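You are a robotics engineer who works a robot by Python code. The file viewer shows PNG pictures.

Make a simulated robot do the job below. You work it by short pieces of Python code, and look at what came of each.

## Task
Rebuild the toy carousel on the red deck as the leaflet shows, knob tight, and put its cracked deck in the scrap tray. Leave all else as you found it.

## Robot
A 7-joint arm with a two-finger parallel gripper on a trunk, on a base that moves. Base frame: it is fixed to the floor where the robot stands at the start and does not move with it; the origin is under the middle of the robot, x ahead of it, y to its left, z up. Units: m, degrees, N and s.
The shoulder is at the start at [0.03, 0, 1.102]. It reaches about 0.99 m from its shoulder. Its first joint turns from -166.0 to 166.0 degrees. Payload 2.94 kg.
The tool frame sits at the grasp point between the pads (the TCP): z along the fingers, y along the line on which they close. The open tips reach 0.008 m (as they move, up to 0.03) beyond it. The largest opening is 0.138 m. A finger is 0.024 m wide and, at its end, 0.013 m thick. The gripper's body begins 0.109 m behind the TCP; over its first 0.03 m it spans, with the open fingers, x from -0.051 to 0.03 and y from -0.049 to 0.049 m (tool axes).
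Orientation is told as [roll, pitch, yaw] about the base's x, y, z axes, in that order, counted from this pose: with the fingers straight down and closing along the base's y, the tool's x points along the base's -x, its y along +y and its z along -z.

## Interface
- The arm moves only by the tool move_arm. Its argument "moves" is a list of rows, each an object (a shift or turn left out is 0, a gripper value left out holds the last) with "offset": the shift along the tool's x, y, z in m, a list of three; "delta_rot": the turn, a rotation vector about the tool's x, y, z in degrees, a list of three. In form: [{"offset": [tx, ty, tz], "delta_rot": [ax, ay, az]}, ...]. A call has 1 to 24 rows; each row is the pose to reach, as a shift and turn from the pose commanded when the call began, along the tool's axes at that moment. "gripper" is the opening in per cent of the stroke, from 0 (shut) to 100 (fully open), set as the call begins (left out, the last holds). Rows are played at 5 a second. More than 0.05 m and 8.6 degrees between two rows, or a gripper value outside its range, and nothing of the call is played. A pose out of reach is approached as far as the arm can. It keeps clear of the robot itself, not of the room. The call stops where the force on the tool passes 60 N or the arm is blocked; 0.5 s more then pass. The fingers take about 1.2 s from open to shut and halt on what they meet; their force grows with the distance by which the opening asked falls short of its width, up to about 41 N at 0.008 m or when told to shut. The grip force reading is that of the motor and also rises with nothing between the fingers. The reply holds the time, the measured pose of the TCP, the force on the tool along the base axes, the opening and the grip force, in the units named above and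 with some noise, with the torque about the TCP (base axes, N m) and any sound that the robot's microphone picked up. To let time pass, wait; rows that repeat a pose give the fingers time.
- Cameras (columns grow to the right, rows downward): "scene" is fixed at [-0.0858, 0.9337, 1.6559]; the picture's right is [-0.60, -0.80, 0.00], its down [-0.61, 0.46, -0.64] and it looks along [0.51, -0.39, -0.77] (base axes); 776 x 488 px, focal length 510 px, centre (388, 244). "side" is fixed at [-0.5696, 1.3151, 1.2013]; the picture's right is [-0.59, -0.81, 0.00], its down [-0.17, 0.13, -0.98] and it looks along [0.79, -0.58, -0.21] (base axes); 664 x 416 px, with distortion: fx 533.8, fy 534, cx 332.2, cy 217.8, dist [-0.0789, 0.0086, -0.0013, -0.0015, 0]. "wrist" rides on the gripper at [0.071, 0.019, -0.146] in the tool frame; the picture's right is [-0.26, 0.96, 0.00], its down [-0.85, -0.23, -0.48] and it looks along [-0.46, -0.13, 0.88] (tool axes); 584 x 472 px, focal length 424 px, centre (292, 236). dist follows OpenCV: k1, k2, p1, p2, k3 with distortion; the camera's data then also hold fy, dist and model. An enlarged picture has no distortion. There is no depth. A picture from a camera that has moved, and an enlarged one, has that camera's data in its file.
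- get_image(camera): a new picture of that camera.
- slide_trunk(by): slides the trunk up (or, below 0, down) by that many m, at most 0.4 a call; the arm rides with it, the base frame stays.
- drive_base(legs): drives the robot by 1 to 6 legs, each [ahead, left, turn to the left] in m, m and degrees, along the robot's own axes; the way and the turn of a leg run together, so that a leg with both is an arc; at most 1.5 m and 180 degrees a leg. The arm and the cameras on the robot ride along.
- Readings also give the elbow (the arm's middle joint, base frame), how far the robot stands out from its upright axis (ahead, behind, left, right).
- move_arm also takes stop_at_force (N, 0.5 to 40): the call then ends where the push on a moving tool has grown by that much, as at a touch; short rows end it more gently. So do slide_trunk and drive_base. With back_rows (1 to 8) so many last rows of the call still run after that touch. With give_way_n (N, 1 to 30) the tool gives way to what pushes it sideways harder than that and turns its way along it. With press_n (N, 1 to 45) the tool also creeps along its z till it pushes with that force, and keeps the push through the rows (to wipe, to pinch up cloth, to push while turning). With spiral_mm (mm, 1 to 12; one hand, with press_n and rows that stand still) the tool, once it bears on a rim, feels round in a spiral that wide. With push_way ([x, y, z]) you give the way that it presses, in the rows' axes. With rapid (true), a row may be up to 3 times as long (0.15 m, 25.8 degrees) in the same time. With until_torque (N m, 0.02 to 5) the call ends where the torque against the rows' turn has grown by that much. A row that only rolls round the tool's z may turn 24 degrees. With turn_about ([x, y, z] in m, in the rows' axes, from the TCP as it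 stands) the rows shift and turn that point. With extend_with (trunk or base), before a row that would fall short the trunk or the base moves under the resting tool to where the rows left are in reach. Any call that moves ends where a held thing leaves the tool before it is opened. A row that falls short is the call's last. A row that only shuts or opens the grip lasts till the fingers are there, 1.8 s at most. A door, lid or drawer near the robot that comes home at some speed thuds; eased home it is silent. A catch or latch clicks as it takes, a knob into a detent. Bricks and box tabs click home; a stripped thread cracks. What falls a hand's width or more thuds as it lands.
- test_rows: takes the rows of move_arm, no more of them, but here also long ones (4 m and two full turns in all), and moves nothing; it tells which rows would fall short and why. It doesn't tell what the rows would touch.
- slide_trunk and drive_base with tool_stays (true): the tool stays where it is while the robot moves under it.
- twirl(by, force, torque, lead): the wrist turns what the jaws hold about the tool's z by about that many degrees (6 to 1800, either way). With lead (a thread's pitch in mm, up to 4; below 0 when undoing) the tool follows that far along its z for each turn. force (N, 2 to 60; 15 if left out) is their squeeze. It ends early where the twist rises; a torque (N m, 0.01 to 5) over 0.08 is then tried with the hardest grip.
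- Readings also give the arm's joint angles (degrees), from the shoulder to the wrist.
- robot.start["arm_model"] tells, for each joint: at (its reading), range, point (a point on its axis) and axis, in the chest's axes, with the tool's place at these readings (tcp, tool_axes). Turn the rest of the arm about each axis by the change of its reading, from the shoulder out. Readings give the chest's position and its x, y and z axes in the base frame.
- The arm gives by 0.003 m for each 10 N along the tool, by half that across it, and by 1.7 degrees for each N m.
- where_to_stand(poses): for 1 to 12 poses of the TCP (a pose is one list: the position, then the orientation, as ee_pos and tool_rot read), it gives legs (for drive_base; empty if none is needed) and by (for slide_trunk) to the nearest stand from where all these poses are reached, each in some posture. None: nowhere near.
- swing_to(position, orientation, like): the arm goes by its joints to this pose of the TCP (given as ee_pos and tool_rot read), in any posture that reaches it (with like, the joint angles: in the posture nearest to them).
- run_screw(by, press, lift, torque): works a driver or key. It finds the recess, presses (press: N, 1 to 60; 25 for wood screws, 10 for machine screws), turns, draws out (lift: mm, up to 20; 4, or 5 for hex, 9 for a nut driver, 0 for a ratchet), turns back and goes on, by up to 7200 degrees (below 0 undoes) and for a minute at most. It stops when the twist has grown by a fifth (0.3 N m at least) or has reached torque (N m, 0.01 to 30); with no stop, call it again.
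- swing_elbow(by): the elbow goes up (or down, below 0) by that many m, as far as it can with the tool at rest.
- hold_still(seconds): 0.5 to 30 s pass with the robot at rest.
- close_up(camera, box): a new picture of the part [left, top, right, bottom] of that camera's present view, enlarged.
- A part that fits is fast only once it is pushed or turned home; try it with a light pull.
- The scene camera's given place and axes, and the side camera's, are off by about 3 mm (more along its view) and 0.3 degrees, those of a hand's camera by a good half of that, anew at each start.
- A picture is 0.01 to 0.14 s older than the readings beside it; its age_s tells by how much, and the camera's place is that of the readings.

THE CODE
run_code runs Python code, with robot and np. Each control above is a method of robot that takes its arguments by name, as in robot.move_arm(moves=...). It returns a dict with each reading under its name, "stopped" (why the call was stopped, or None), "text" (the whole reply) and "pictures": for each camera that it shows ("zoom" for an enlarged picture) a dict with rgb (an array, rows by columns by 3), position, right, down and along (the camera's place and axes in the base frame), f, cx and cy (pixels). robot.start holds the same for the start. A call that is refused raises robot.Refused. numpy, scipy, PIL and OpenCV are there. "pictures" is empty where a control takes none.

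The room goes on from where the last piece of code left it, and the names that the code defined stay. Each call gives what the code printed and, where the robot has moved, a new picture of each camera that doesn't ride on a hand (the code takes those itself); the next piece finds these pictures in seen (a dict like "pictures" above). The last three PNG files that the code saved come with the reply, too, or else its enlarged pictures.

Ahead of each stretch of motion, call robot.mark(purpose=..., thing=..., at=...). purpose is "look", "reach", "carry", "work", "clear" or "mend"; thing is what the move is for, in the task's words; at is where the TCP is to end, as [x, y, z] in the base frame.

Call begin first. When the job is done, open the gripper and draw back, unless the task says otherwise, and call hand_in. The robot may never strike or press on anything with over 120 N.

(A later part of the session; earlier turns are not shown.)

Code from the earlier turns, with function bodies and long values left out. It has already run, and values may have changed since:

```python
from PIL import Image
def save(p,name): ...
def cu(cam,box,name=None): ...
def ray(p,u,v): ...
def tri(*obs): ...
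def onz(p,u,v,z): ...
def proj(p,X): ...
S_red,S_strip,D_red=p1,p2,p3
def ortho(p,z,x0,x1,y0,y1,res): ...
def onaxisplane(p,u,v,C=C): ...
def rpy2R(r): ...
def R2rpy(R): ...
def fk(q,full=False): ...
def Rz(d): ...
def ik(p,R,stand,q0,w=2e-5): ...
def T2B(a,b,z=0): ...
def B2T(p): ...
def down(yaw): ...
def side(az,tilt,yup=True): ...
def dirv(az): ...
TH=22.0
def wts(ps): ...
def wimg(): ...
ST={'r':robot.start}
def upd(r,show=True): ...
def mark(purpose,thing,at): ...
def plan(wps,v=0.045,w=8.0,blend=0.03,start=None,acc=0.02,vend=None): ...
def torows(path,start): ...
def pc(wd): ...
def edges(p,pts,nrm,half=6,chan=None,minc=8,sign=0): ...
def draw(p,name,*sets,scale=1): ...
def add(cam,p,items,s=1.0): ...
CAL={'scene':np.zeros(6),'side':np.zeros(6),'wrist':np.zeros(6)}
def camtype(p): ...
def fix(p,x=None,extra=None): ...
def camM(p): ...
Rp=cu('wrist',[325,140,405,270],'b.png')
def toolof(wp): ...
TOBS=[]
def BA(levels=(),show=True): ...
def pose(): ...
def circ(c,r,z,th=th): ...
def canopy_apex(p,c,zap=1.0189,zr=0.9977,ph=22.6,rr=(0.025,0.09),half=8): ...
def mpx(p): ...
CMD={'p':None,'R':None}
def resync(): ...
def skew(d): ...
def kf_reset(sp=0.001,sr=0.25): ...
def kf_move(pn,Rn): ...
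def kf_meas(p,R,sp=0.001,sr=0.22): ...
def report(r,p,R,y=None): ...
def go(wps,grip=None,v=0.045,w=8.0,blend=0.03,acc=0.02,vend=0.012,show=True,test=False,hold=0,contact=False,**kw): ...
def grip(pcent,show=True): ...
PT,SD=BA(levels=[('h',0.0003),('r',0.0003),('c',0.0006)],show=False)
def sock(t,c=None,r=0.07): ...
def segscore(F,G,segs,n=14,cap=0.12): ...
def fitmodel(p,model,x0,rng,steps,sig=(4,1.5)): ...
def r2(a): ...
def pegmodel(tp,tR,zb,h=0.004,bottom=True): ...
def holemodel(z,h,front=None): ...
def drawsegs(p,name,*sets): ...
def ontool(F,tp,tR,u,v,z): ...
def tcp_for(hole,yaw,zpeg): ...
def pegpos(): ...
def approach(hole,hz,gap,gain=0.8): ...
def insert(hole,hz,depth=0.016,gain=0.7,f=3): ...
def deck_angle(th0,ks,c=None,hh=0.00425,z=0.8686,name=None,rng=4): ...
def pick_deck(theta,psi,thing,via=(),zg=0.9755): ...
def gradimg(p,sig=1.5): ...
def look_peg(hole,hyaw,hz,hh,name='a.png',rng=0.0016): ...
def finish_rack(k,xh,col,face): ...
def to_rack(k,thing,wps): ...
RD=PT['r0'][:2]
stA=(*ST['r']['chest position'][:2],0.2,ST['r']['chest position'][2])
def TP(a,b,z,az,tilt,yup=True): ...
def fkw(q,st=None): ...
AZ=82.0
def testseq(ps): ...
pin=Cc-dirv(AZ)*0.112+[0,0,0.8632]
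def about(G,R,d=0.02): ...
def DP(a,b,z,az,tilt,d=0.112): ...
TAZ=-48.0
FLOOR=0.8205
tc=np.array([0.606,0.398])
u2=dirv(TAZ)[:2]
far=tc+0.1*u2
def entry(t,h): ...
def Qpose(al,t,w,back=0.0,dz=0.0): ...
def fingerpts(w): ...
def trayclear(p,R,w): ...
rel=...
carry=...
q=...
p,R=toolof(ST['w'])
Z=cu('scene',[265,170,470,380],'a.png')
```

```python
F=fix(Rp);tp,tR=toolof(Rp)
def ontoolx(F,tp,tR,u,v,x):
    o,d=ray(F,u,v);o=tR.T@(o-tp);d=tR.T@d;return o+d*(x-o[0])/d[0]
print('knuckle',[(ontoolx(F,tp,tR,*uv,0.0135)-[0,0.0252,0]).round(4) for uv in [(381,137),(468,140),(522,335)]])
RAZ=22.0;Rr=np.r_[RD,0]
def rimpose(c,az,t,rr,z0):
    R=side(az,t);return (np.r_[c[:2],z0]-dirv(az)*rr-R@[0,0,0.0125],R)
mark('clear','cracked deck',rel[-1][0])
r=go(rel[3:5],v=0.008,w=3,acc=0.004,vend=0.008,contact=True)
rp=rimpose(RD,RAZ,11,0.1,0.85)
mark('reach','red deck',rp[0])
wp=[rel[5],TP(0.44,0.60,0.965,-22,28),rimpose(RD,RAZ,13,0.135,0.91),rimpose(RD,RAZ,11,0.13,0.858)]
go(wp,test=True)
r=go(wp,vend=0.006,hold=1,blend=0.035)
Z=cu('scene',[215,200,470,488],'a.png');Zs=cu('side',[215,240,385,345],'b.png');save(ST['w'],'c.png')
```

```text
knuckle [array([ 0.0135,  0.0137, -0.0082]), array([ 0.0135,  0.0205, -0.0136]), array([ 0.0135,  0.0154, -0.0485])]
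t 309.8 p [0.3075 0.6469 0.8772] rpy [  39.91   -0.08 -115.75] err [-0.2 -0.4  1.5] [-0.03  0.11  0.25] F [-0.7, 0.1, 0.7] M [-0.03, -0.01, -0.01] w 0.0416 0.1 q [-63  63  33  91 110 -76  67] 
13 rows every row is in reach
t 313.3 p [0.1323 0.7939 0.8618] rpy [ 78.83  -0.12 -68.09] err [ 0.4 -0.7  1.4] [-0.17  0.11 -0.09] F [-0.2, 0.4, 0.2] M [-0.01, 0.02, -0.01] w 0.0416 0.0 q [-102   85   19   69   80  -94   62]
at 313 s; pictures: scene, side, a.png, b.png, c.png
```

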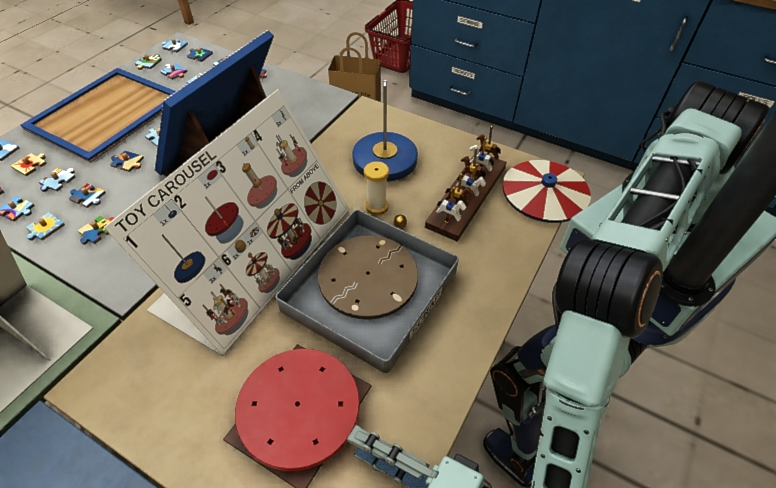

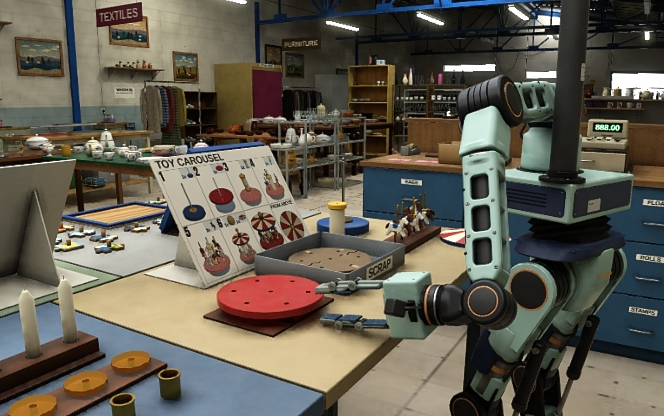

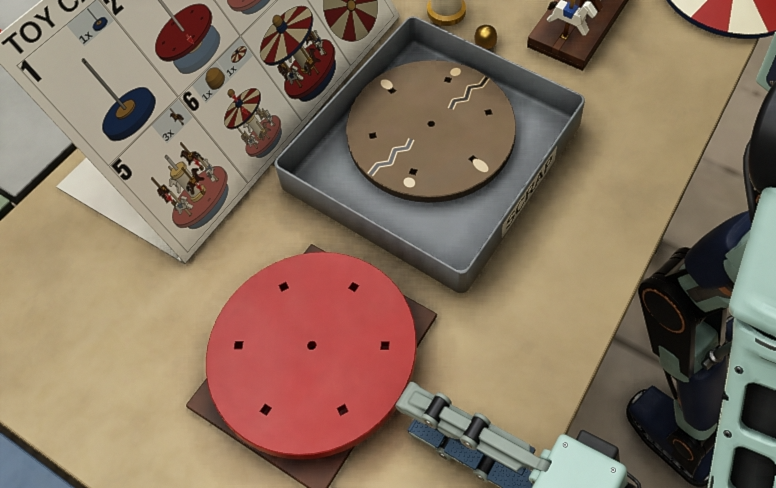

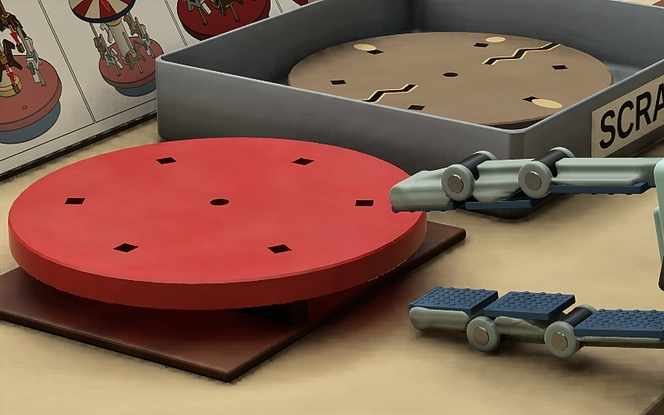

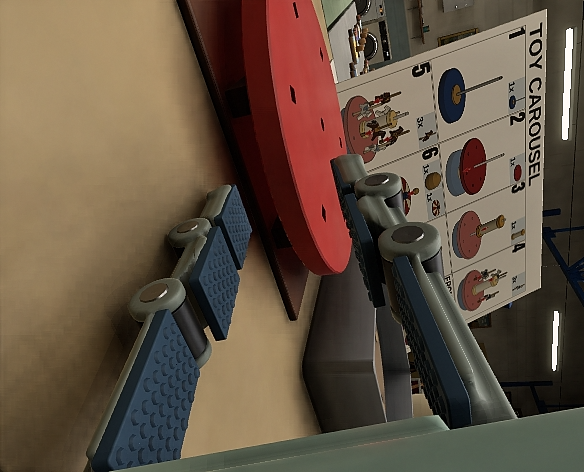

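```python
Lf=cu('wrist',[335,55,440,175]);Image.fromarray(np.rot90(Lf['rgb']).astype(np.uint8)).resize((708,876)).save('a.png')
Zw=cu('wrist',[190,60,380,300]);th=np.radians(np.arange(0,360,3))
draw(Zw,'b.png',proj(fix(Zw),circ(RD,0.1,0.8412,th)),proj(fix(Zw),circ(RD,0.1,0.8545,th)),proj(fix(Zw),[PT['r%d'%i] for i in range(7)]))
p,R=toolof(ST['w']);wd=ST['r']['grip_width']
draw(Zs,'c.png',proj(fix(Zs),[p+R@[sx*0.012,sy*(wd/2+.0006),0.0296] for sx in(-1,1) for sy in (-1,1)]),proj(fix(Zs),[PT['r%d'%i] for i in range(7)]))
```

```text
at 313 s; pictures: a.png, b.png, c.png
```

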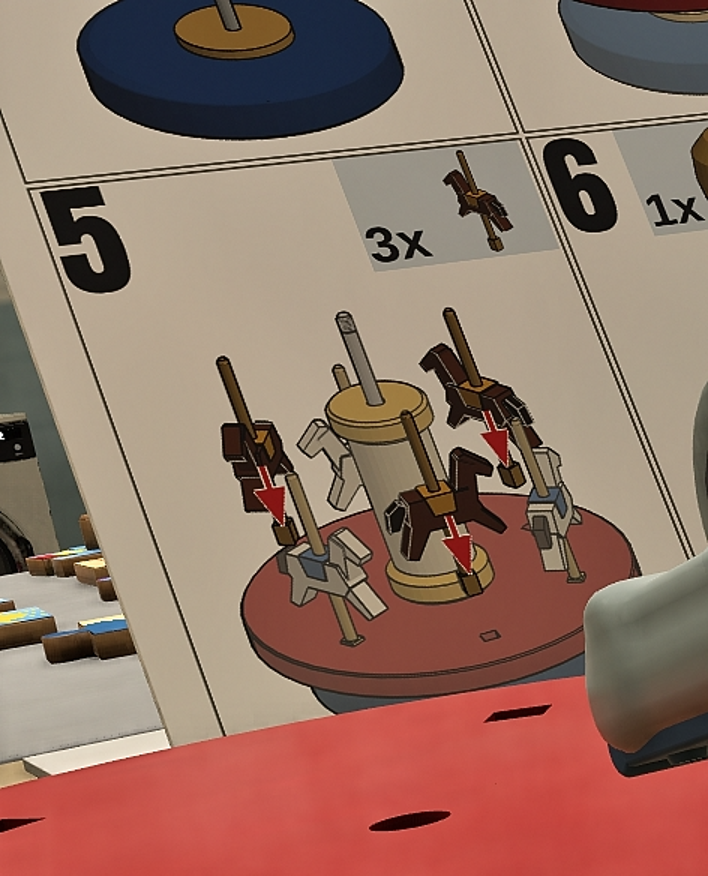

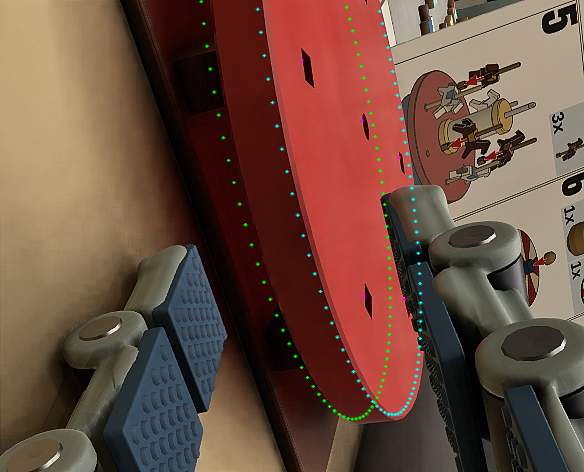

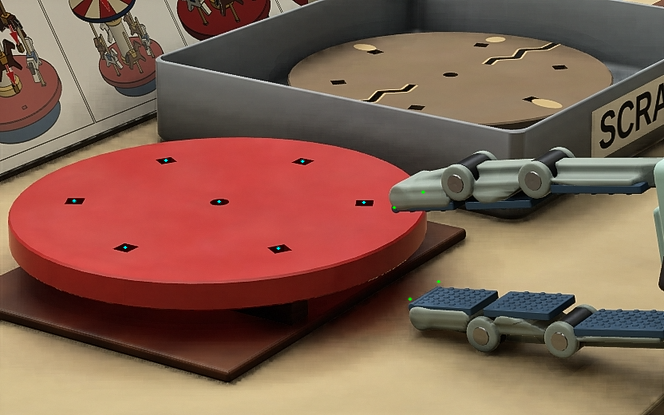

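```python
add('wrist',Zw,{'r4':(308,68.5),'r3':(368.5,302),'r0':(366,127),'r1':(402,163)},0.8)
Tr=toolof(Zw)
for sx,sy,uv in [(1,-1,(409,304)),(-1,-1,(437,287)),(1,1,(392,212))]: TOBS.append(('side',Zs,Tr,sx,sy,wd,1,*uv,2))
CAL_old={k:v.copy() for k,v in CAL.items()}
PT,SD=BA(levels=[('h',0.0003),('r',0.0003),('c',0.0006)])
print(PT['r0'],SD['r0'],PT['sp'],PT['apex'],PT['h0'],PT['h5'])
RD=PT['r0'][:2].copy();RTOP=np.mean([PT['r%d'%i][2] for i in range(7)]);print(RTOP,B2T(PT['r0']))
print('plate',[B2T(tri((fix(S_red),*a),(fix(D_red),*b))[0]).round(4) for a,b in [((144,332),(38,266)),((616,161),(616,187))]])
z0=RTOP-0.007+0.0015
r=go([rimpose(RD,RAZ,11,0.121,z0+0.0005),rimpose(RD,RAZ,11,0.0995,z0)],grip=pc(0.023),v=0.005,acc=0.003,vend=0.003,hold=1,stop_at_force=4)
Zs=cu('side',[285,270,365,330],'a.png');Zw=cu('wrist',[190,90,380,290],'b.png')
```

```text
rms 0.403791315058305 finger [-0.0393  0.1255  0.0992 -0.3672] [ 0.3 -0.6  1.1  0.2  0.4  0.8  1.5 -0.4 -0.1 -0.3 -0.1 -0.7  1.4 -0.6 -0.6  0.1 -1.1 -0.7  1.1 -0.1 -0.3 -0.4 -0.  -0.6  0.3 -0.3]
scene [ 0.9741 -1.6446  0.6557] [ 0.0453  0.1683 -0.3937] sd [1.9 2.3 1.3] [0.12 0.1  0.06]
side [ 0.608  -1.6677  4.3851] [ 0.1246 -0.0241 -0.1301] sd [1.5 1.5 2.1] [0.07 0.06 0.09]
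wrist [ 0.234  -1.7339  0.5241] [-0.2423  0.1973 -0.069 ] sd [0.4 0.5 0.7] [0.12 0.09 0.07]
[0.265  0.8457 0.8562] [0.0009 0.0004 0.0004] [0.6913 0.3513 1.0416] [0.6908 0.3511 1.0193] [0.5197 0.169  0.8399] [0.4317 0.3762 0.8399]
0.8561339109005577 [0.5625 0.6849 0.8562]
plate [array([0.6393, 0.7854, 0.8249]), array([0.4843, 0.5853, 0.8262])]
t 315.6 p [0.16   0.8029 0.8549] rpy [ 78.86  -0.05 -68.12] err [-1.4 -1.   1.9] [-0.1   0.11 -0.12] F [0.2, -0.1, -0.2] M [-0.01, 0.01, 0.02] w 0.023 0.0 q [-100   86   18   69   78  -92   62]
at 316 s; pictures: scene, side, a.png, b.png
```

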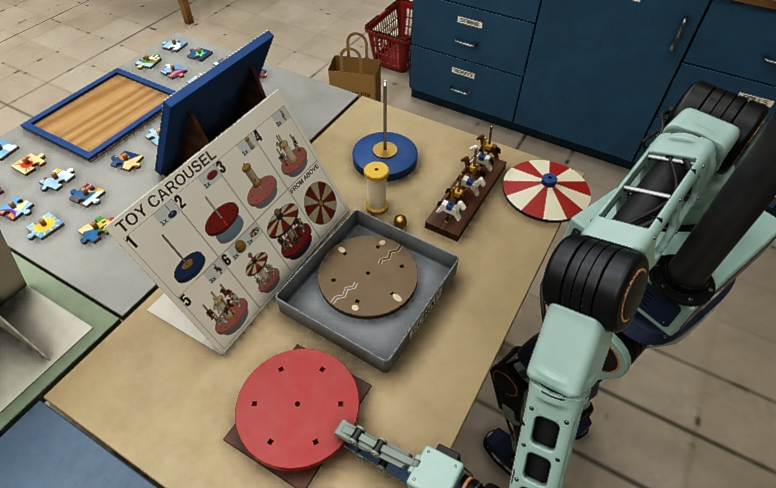

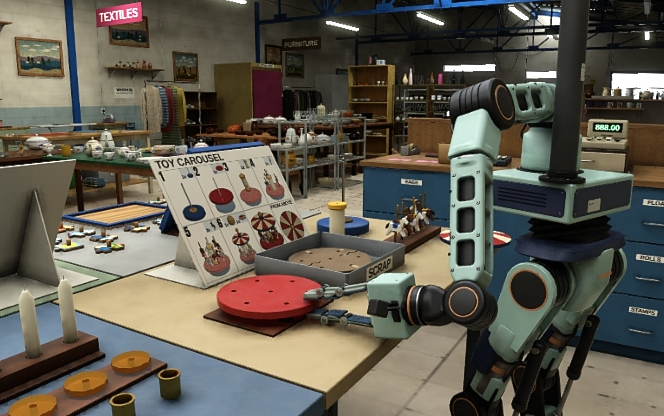

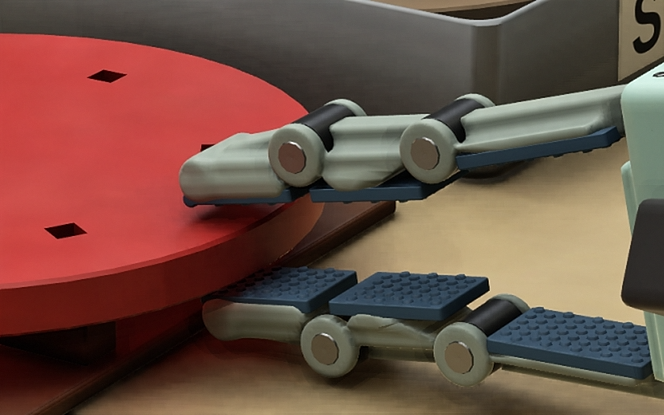

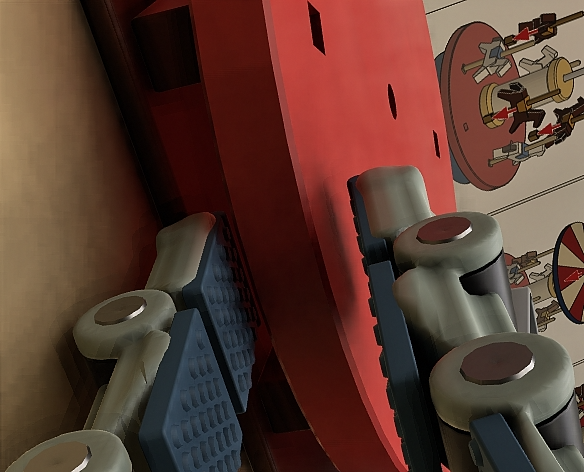

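```python
r=go([(CMD['p']+dirv(RAZ)*0.0022+[0,0,-0.0005],None)],v=0.002,acc=0.002,vend=0.002)
r=grip(pc(0.012))
G=CMD['p']+CMD['R']@[0,0,0.02]
mark('carry','red deck',pin)
r=go([about(G+[0,0,0.03],side(RAZ,0)),about(G+[0,0,0.05],side(RAZ,-1))],grip=0,v=0.008,w=2.5,acc=0.003,vend=0.008,hold=1)
Zs=cu('side',[205,240,365,330],'a.png');Z=cu('scene',[205,315,395,480],'b.png')
```

```text
t 316.5 p [0.1615 0.8045 0.8507] rpy [ 78.85  -0.14 -68.1 ] err [-1.4  0.1 -2.6] [-0.17  0.06 -0.12] F [0.2, -0.2, -0.5] M [0.01, -0.04, 0.01] w 0.023 0.0 q [-100   86   18   68   78  -91   61] 
t 317.3 p [0.1624 0.8043 0.8528] rpy [ 79.72  -0.1  -68.04] F [0.31, 0.28, 1.88] M [0.09, -0.27, 0.0] w 0.0164 19.3 q [-100   87   18   68   78  -92   61] 
t 319.7 p [0.162  0.8055 0.8974] rpy [ 91.26  -0.04 -67.76] err [-0.3  1.3 -0.9] [ 0.06 -0.26  0.24] F [0.0, 0.4, -2.8] M [-0.09, 0.25, 0.02] w 0.0139 40.9 q [-103   87   14   66   76 -100   62]
at 320 s; pictures: scene, side, a.png, b.png
```

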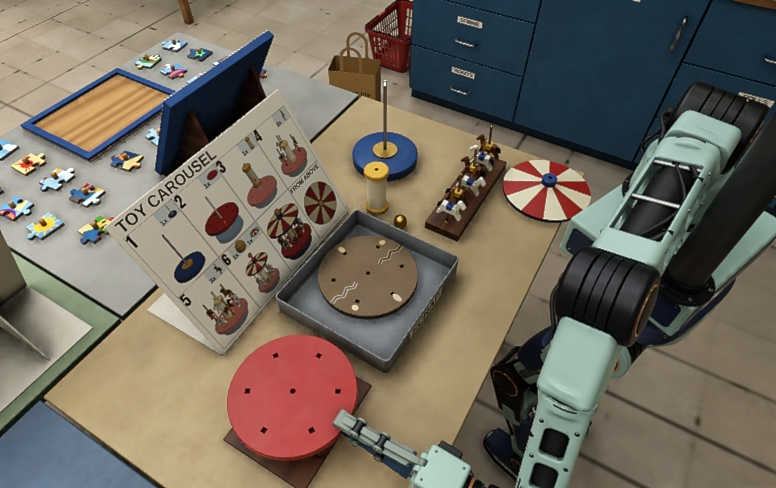

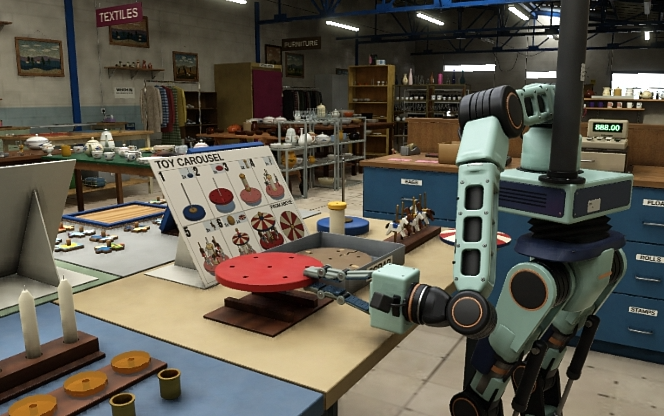

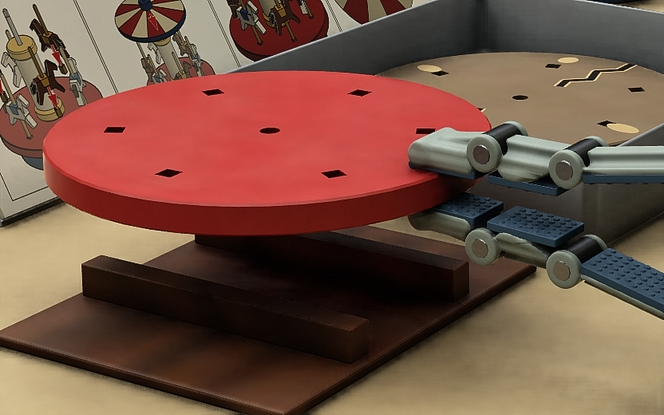

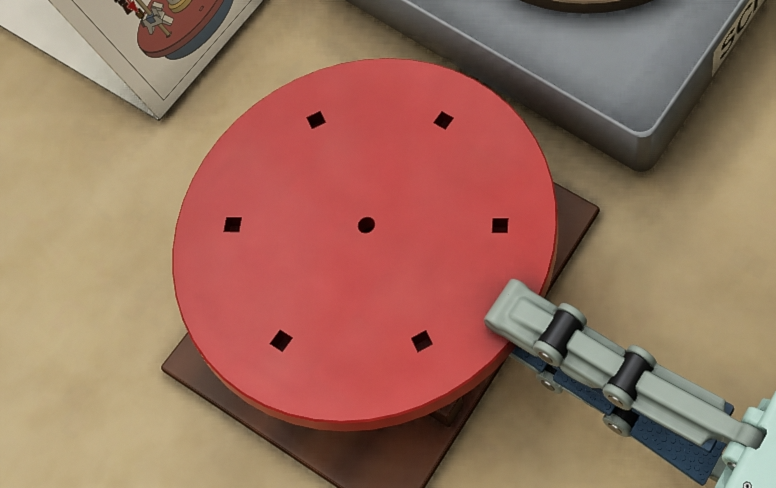

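```python
def blob(p,uv,rad=16,thr=0.5):
    im=np.asarray(p['rgb']).astype(float)[...,0];u,v=int(uv[0]),int(uv[1]);sub=im[v-rad:v+rad+1,u-rad:u+rad+1]
    hi_=np.percentile(sub,70);lo_=np.percentile(sub,2);wgt=np.clip(((hi_*0.8-sub)/(hi_*0.8-max(lo_,hi_*0.35))),0,1)
    from scipy.ndimage import label
    lb,n=label(wgt>0.15);k=lb[rad,rad] or np.argmax(np.bincount(lb[lb>0]));wgt=wgt*(lb==k);yy,xx=np.mgrid[-rad:rad+1,-rad:rad+1]
    return np.array([u+(wgt*xx).sum()/wgt.sum()+.5,v+(wgt*yy).sum()/wgt.sum()+.5])
p,R=toolof(ST['w'])
A=[(366,225),(316,119),(443,120),(500,225),(421,341),(281,341),(232,224)];B=[(269,130),(212,92),(359,93),None,(333,174),(168,173),(115,130)]
X=np.array([tri((fix(Z),*blob(Z,a)),(fix(Zs),*blob(Zs,b)))[0] for a,b in zip(A,B) if b]);Xt=(X-p)@R;print(Xt)
cf=np.linalg.lstsq(np.c_[Xt[:,0],Xt[:,2]-0.112,np.ones(len(Xt))],Xt[:,1],rcond=None)[0];print('slope deg x,z',np.degrees(cf[:2]),cf[2])
DECKH=Xt[0].copy()
S_sp=cu('scene',[365,70,405,95],'a.png');D_sp=cu('side',[328,152,358,171],'b.png');D_all=cu('side',[300,150,386,240],'c.png')
print(proj(fix(S_sp),PT['sp']),proj(fix(D_sp),PT['sp']))
```

```text
[[-0.0011  0.0046  0.1115]
 [-0.0352  0.0031  0.1724]
 [-0.071   0.0045  0.1124]
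 [ 0.0331  0.0062  0.0505]
 [ 0.0689  0.0048  0.1105]
 [ 0.0346  0.0033  0.1715]]
slope deg x,z [ 0.1058 -1.4047] 0.004656478300566302
[388.6029 224.0646] [336.0451 154.4275]
at 320 s; pictures: a.png, b.png, c.png
```

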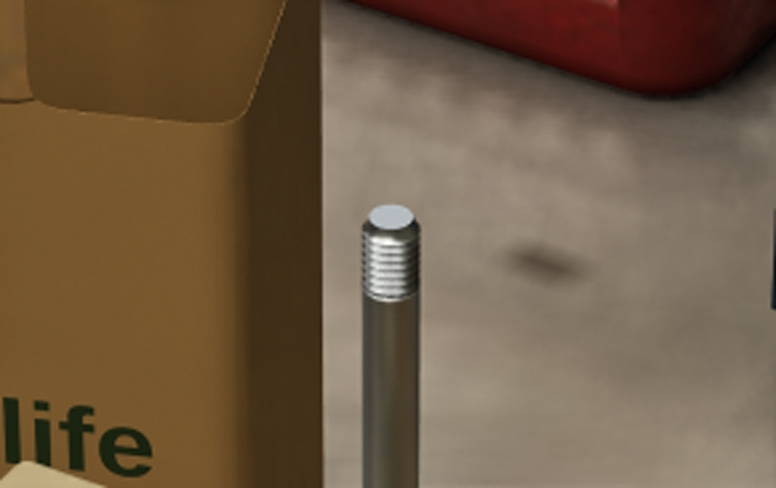

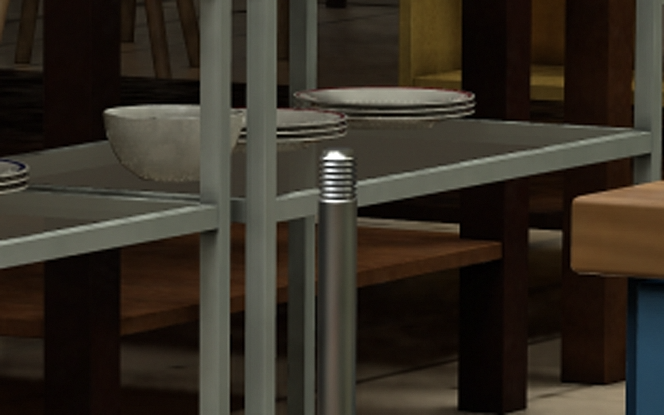

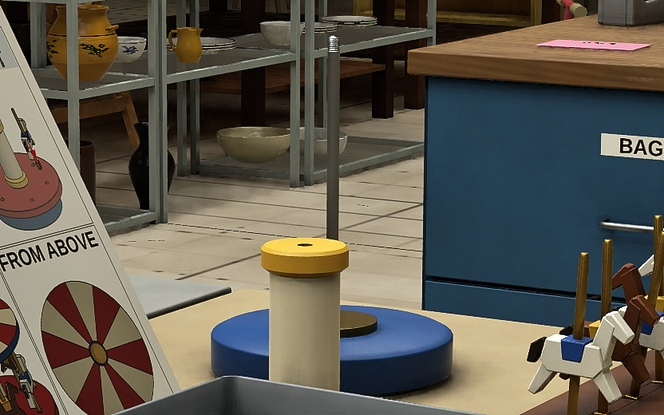

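```python
SP,e=tri((fix(S_sp),391,216.5),(fix(D_sp),338,152));print(SP,e)
def deckat(top,az=AZ,t=-1.4):
    R=side(az,t);return (np.array(top)-R@DECKH,R)
hov=deckat([SP[0],SP[1],SP[2]+0.014+0.007])
wp=[DP(0.575,0.67,0.99,-8,3),DP(0.66,0.42,1.09,-24,8),DP(0.81,0.18,1.13,-20,3),DP(0.88,0.08,1.13,8,0),DP(0.80,0.06,1.11,45,-1),(hov[0]+[0,0,0.025],hov[1]),hov]
q=np.array(ST['r']['joint angles'])
for p,R in wp:
    q0=q.copy();q0[2]*=.5;q,e=ik(p,R,stA,q0);print(B2T(p),q.round(0),round(e,4))
go(wp,v=0.04,w=6.5,blend=0.05,test=True)
```

```text
[0.6921 0.3503 1.042 ] [0.0, 0.0]
[0.4642 0.6856 0.9959] [-101.   74.   15.   70.   85. -100.   54.] 0.0
[0.5587 0.4651 1.1056] [-88.  43.   8. 110.  97. -91.  63.] 0.0
[0.7049 0.2183 1.1359] [-65.  33. -11. 136.  56. -76.  84.] 0.0
[0.7691 0.0644 1.13  ] [-32.  41. -31. 133. -21. -88. 112.] 0.0
[ 0.7208 -0.0192  1.108 ] [  -5.   59.  -37.  102.  -68. -115.  122.] 0.0
[ 0.7163 -0.0304  1.0806] [   7.   65.  -25.   82.  -84. -115.  124.] 0.0
[ 0.7163 -0.0304  1.0556] [  10.   67.  -19.   81.  -88. -111.  122.] 0.0
32 rows every row is in reach
at 320 s; pictures: scene, side
```

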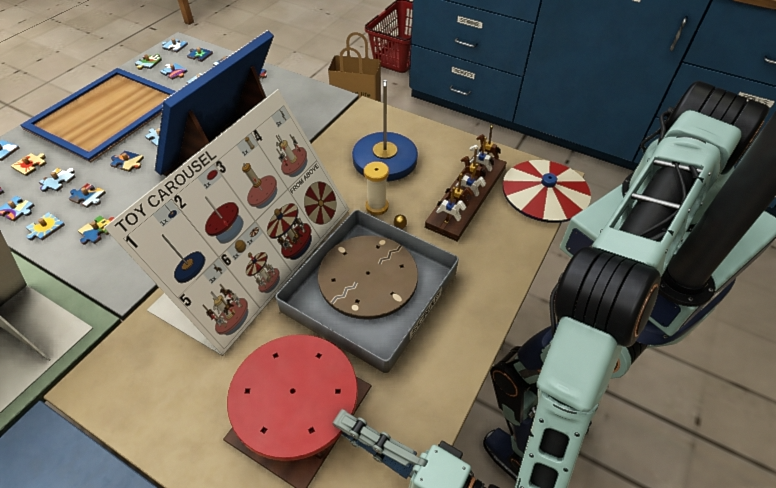

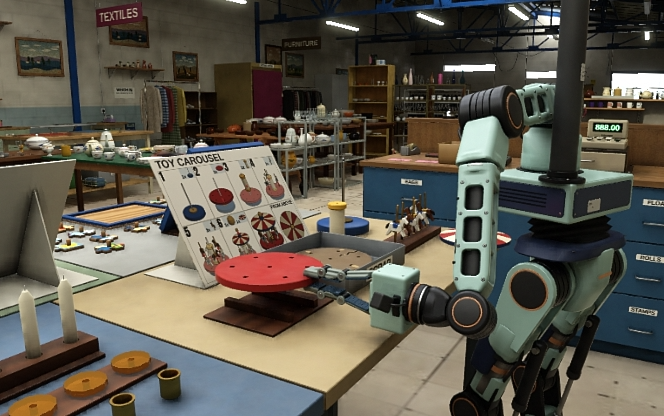

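```python
mark('carry','red deck',pin)
r=go(wp,v=0.04,w=6.5,blend=0.05,acc=0.012,vend=0.005,hold=2)
Z=cu('scene',[330,35,440,110],'a.png');Zs=cu('side',[305,135,385,180],'b.png');Zw=cu('wrist',[170,20,380,260],'c.png')
p,R=toolof(ST['w']);top=p+R@DECKH;print(top,proj(fix(Z),top),proj(fix(Zs),top))
```

```text
t 327.6 p [0.6774 0.2398 1.0552] rpy [91.46 -0.07 -8.43] err [ 1.8 -0.4 -0.4] [ 0.05 -0.08 -0.43] F [0.2, -0.02, -2.86] M [-0.32, 0.07, 0.0] w 0.0139 41.3 q [  18   66   -8   80  -96 -104  123] 
[0.6947 0.3497 1.0627] [386.0103 237.1463] [315.3431 150.8563]
at 328 s; pictures: scene, side, a.png, b.png, c.png
```

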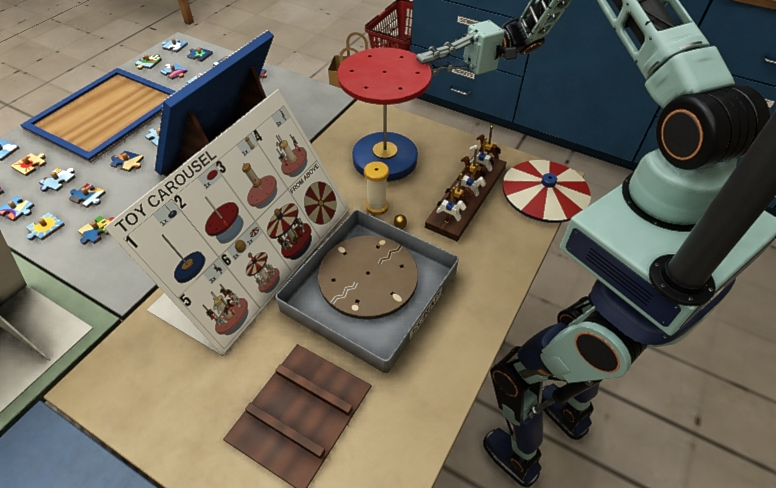

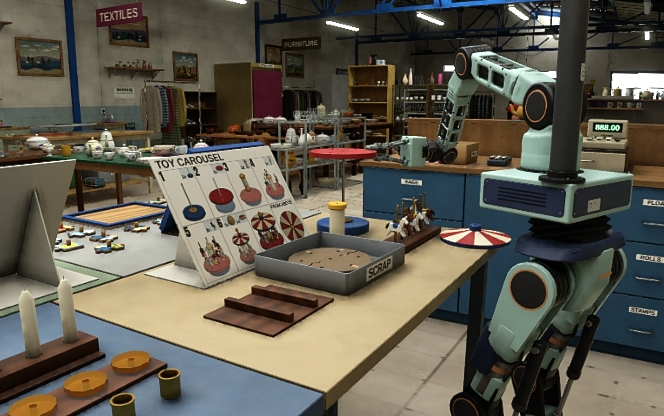

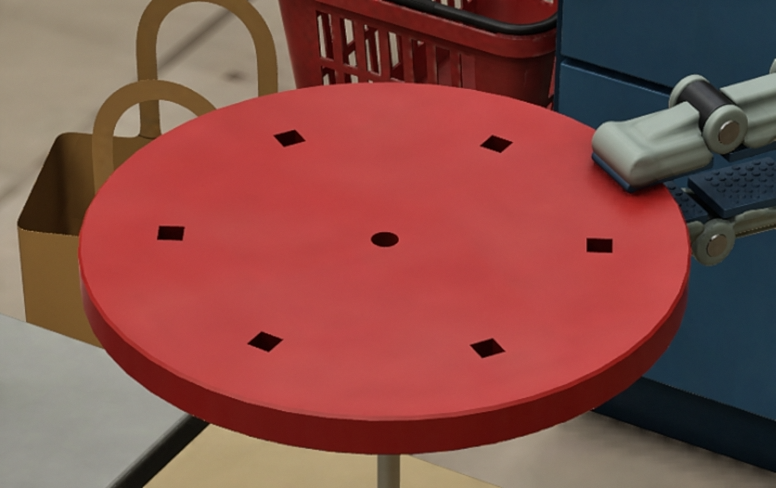

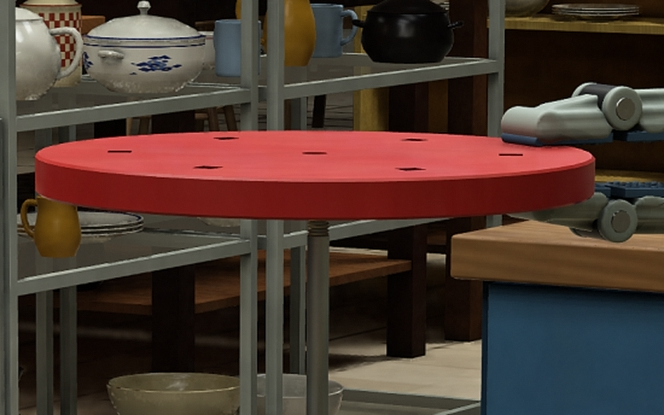

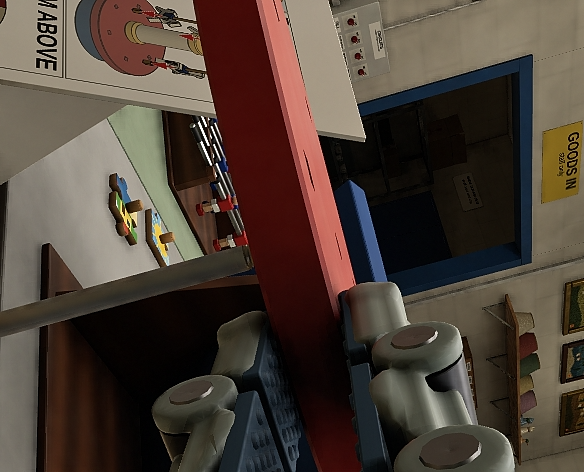

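```python
A=[(385,239),(289,138),(496,143),(600,245),(487,348),(265,341),(171,233)];B=[(315,153),(226,138),(415,140),(510,155),(412,169),(208,167),(119,152)]
X=np.array([tri((fix(Z),*blob(Z,a,22)),(fix(Zs),*blob(Zs,b,14 )))[0] for a,b in zip(A,B)]);print(X,X.mean(0))
X2=np.array([tri((fix(Z),*blob(Z,a,22)),(fix(Zs),*b))[0] for a,b in zip(A,B)]);print(X2.mean(0))
X=X2
cf=np.linalg.lstsq(np.c_[X[:,:2]-X[:,:2].mean(0),np.ones(7)],X[:,2],rcond=None)[0];print('tilt deg (dz/dx,dz/dy)',np.degrees(cf[:2]))
p,R=toolof(ST['w']);DECKH=R.T@(X.mean(0)-p);print(DECKH,'offset mm',(X.mean(0)-SP)*1000)
print([round(np.degrees(np.arctan2(*(x[:2]-X.mean(0)[:2])[::-1]))%60,1) for x in X[1:]])
```

```text
[[0.6949 0.3501 1.0619]
 [0.7639 0.3388 1.0618]
 [0.7198 0.2845 1.0616]
 [0.6508 0.2956 1.0617]
 [0.6259 0.3611 1.062 ]
 [0.67   0.4154 1.0621]
 [0.7391 0.4041 1.0619]] [0.6949 0.3499 1.0618]
[0.6948 0.3499 1.0619]
tilt deg (dz/dx,dz/dy) [-0.076   0.1944]
[-0.0011  0.0038  0.1117] offset mm [ 2.7532 -0.3216 19.9417]
[np.float64(50.9), np.float64(50.8), np.float64(51.0), np.float64(50.9), np.float64(51.0), np.float64(50.5)]
at 328 s; pictures: none, as the robot has not moved
```

```python
def deckoff():
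    p,R=toolof(ST['w']);d=p+R@DECKH-SP;d[2]-=0.014;print('  hole-tip mm',(d*1000).round(2));return d
d=deckoff()
r=go([(CMD['p']+np.r_[-0.6*d[:2],0.003-d[2]],None)],v=0.0015,acc=0.0015,vend=0.0015,hold=2)
d=deckoff()
```

```text
hole-tip mm [ 2.75 -0.32  5.94]
t 328.9 p [0.6744 0.2413 1.0504] rpy [91.3  -0.19 -7.96] err [ 0.1  1.  -1.9] [-0.14 -0.19  0.04] F [0.06, 0.09, -2.6] M [-0.29, 0.03, 0.01] w 0.0139 40.9 q [  20   65   -4   80  -99 -102  123] 
  hole-tip mm [-1.15  1.34  0.85]
at 329 s; pictures: scene, side
```

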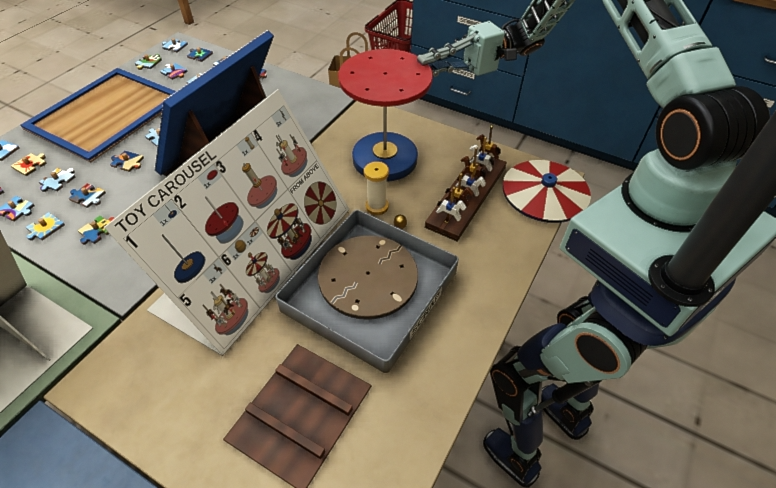

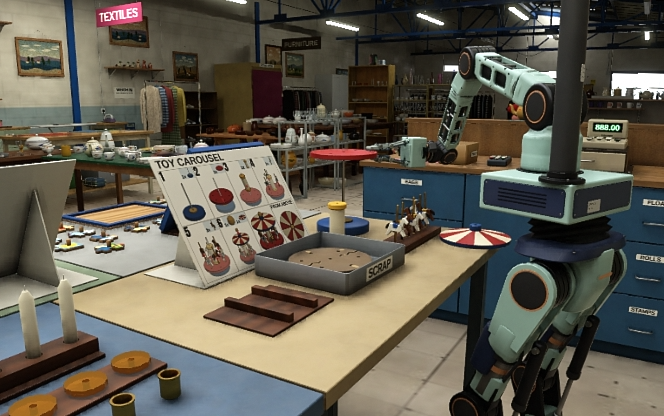

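```python
p0=CMD['p']+[0.0011,-0.0007,0]
r=go([(p0+[0,0,-0.0005],None),(p0+[0,0,-0.022],None)],v=0.002,acc=0.0007,vend=0.003,blend=0,stop_at_force=3,contact=True)
d=deckoff()
Z=cu('scene',[330,45,440,120],'a.png')
```

```text
t 330.8 p [0.6769 0.2399 1.0482] rpy [91.91 -0.27 -7.91] err [1.4 0.1 0. ] [ 0.44 -0.36  0.07] F [0.1, -0.9, -0.5] M [-0.17, 0.07, 0.1] w 0.0139 40.8 q [  20   67   -4   79  -98 -102  123] STOP stopped in row 7: the force on the tool changed by as much as was asked; the commanded pose now lies on the row's line, as far along as the tool got
  hole-tip mm [ 1.28 -0.09 -0.21]
at 331 s; pictures: scene, side, a.png
```

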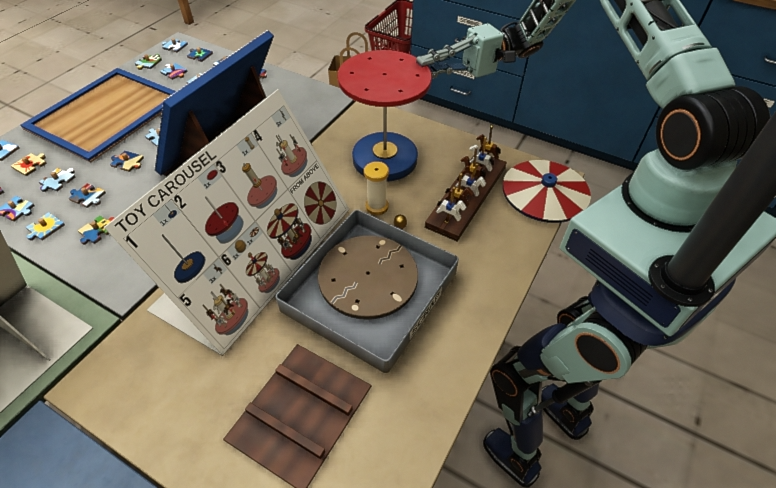

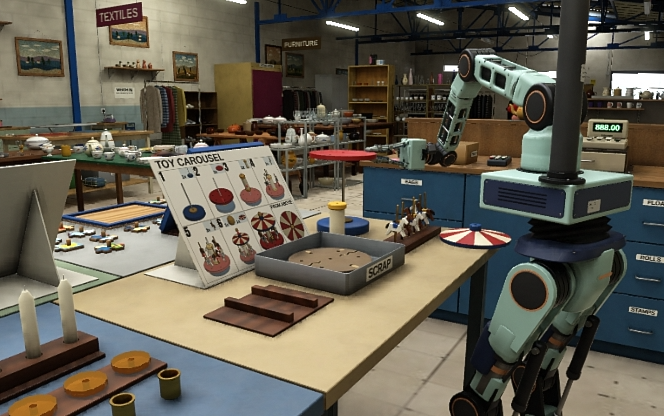

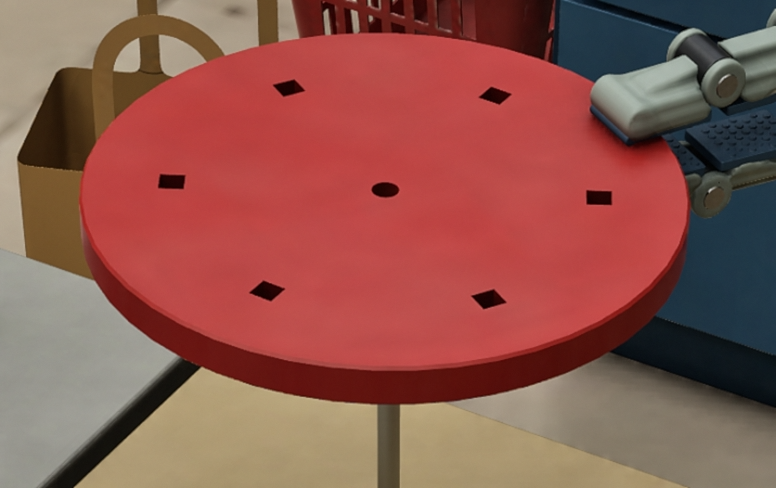

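```python
r=go([(CMD['p']+[-0.0008,0,-0.0008],None)],v=0.0004,acc=0.0004,vend=0.0004,hold=2,contact=True)
d=deckoff()
Z=cu('scene',[330,45,440,120],'a.png');Zs=cu('side',[305,135,385,180],'b.png')
h=tri((fix(Z),*blob(Z,(386,192),22)),(fix(Zs),*blob(Zs,(317,172),16)))[0];print((h-SP)*1000)
```

```text
t 332.0 p [0.6764 0.2401 1.0472] rpy [92.18 -0.3  -7.93] err [ 1.6  0.3 -0.2] [ 0.71 -0.42  0.06] F [0.93, -0.61, 1.19] M [0.13, 0.01, -0.1] w 0.0139 40.6 q [  20   67   -4   80  -98 -102  123] 
  hole-tip mm [ 0.73  0.12 -0.63]
[ 1.527   0.0317 14.7809]
at 332 s; pictures: scene, side, a.png, b.png
```

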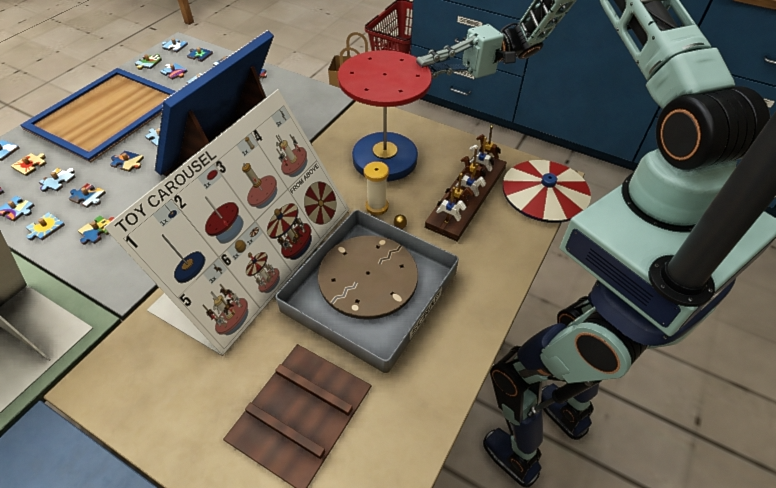

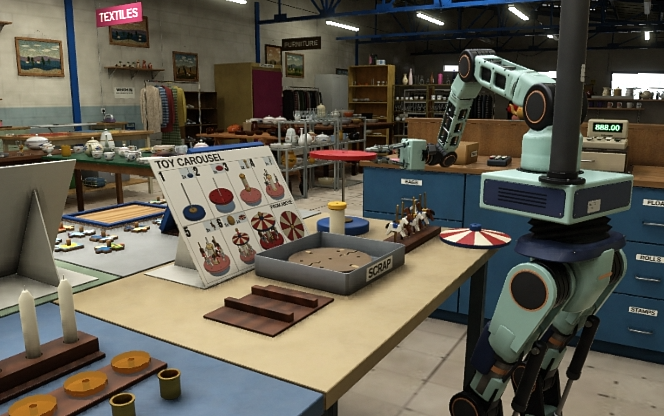

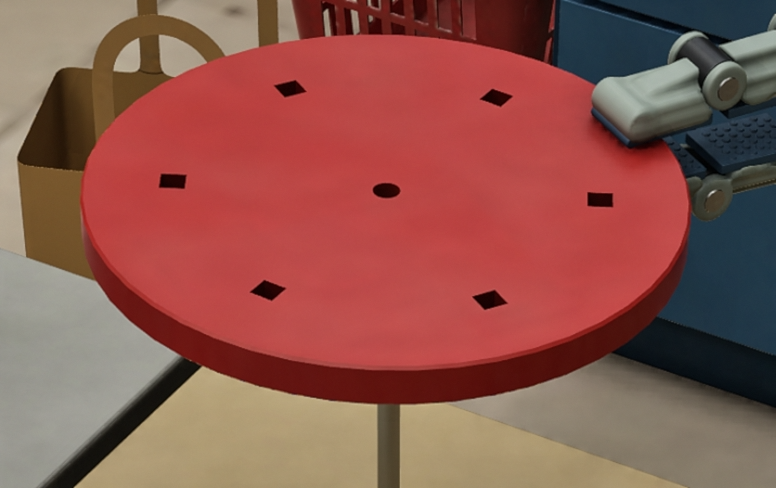

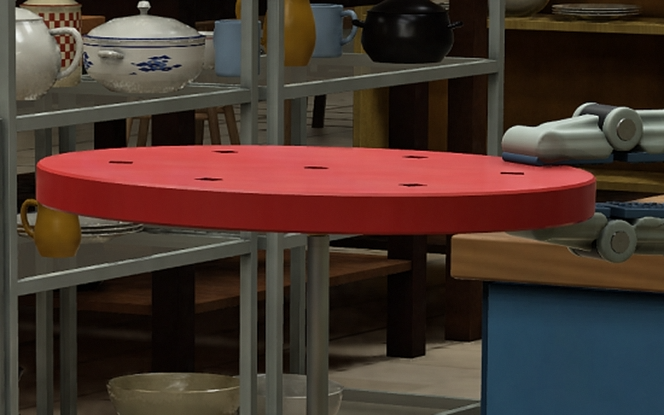

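```python
def deckcheck():
    global Z,Zs
    p,R=toolof(ST['w']);top=p+R@DECKH
    Z=cu('scene',[330,45,440,120],'a.png');Zs=cu('side',[305,135,385,180],'b.png')
    h=tri((fix(Z),*blob(Z,proj(fix(Z),top),22)),(fix(Zs),*blob(Zs,proj(fix(Zs),top),16)))[0];print('  seen hole-tip',((h-SP)*1000-[0,0,14]).round(2));return h
r=go([(CMD['p']+[-0.0010,-0.0001,0.0006],None)],v=0.0004,acc=0.0004,vend=0.0004,hold=2,contact=True)
d=deckoff();h=deckcheck()
```

```text
t 333.3 p [0.6738 0.2404 1.0478] rpy [91.37 -0.25 -7.92] err [-0.   0.7 -0.1] [-0.1  -0.26  0.06] F [0.19, 0.08, -2.86] M [-0.29, 0.04, 0.0] w 0.0139 40.8 q [  20   66   -4   80  -99 -102  122] 
  hole-tip mm [-1.8   0.52 -1.63]
  seen hole-tip [-0.69  0.46 -0.48]
at 333 s; pictures: scene, side, a.png, b.png
```

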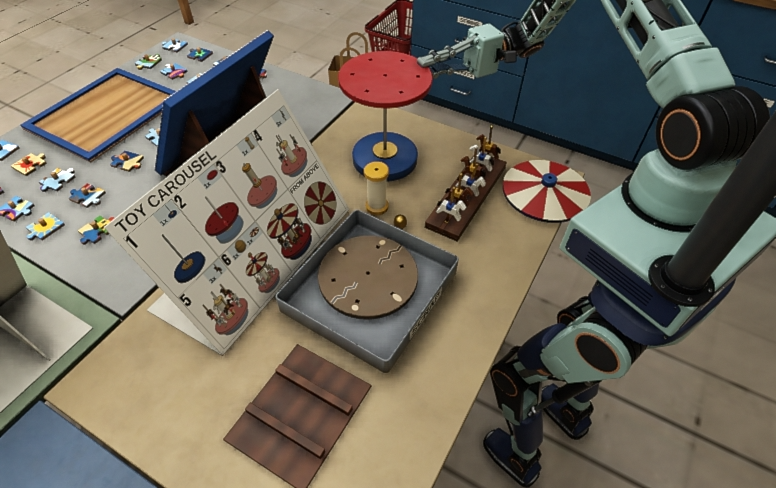

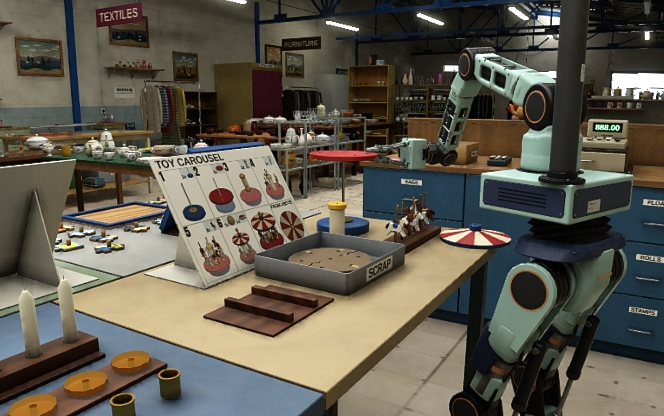

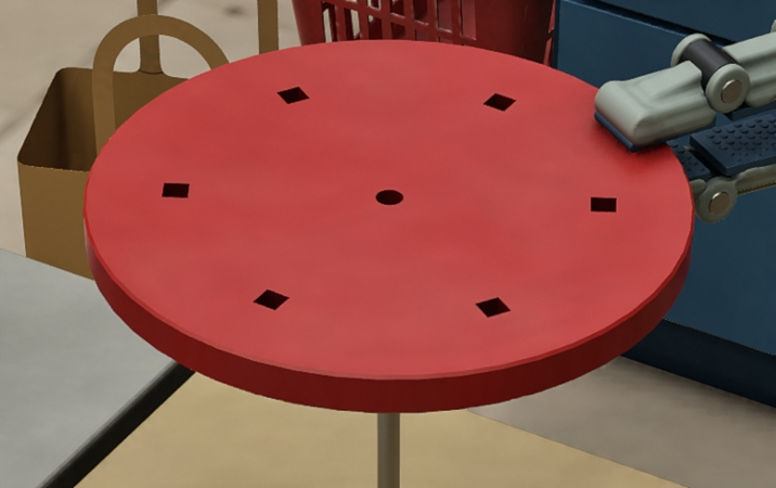

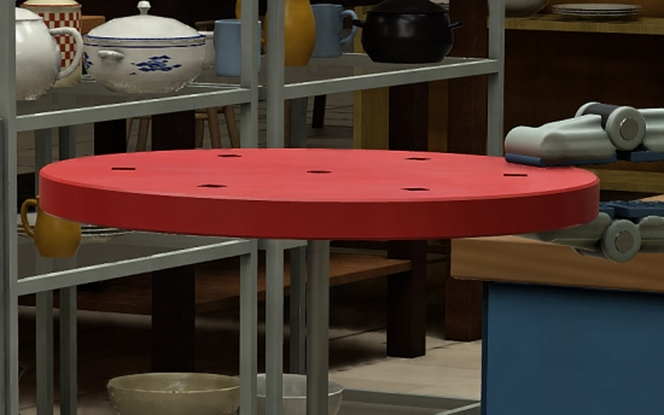

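```python
p,R=toolof(ST['w']);DECKH=R.T@(h-p);print(DECKH)
p0=CMD['p'].copy()
r=go([(p0+[0.0002,0,-0.004],None),(p0+[0.0006,0,-0.024],None)],v=0.003,acc=0.0015,vend=0.004,blend=0,stop_at_force=3,contact=True)
d=deckoff()
Z=cu('scene',[330,45,440,120],'a.png')
```

```text
[-0.0022  0.005   0.1118]
t 334.8 p [0.6743 0.2396 1.042 ] rpy [91.15 -0.24 -7.69] err [ 0.2 -0.1  0. ] [-0.32 -0.22  0.29] F [0.3, 1.4, -3.9] M [-0.41, 0.05, 0.11] w 0.0139 40.5 q [  20   67   -4   80  -99 -102  122] STOP stopped in row 5: the force on the tool changed by as much as was asked; the commanded pose now lies on the row's line, as far along as the tool got
  hole-tip mm [-0.67 -0.24 -6.72]
at 335 s; pictures: scene, side, a.png
```

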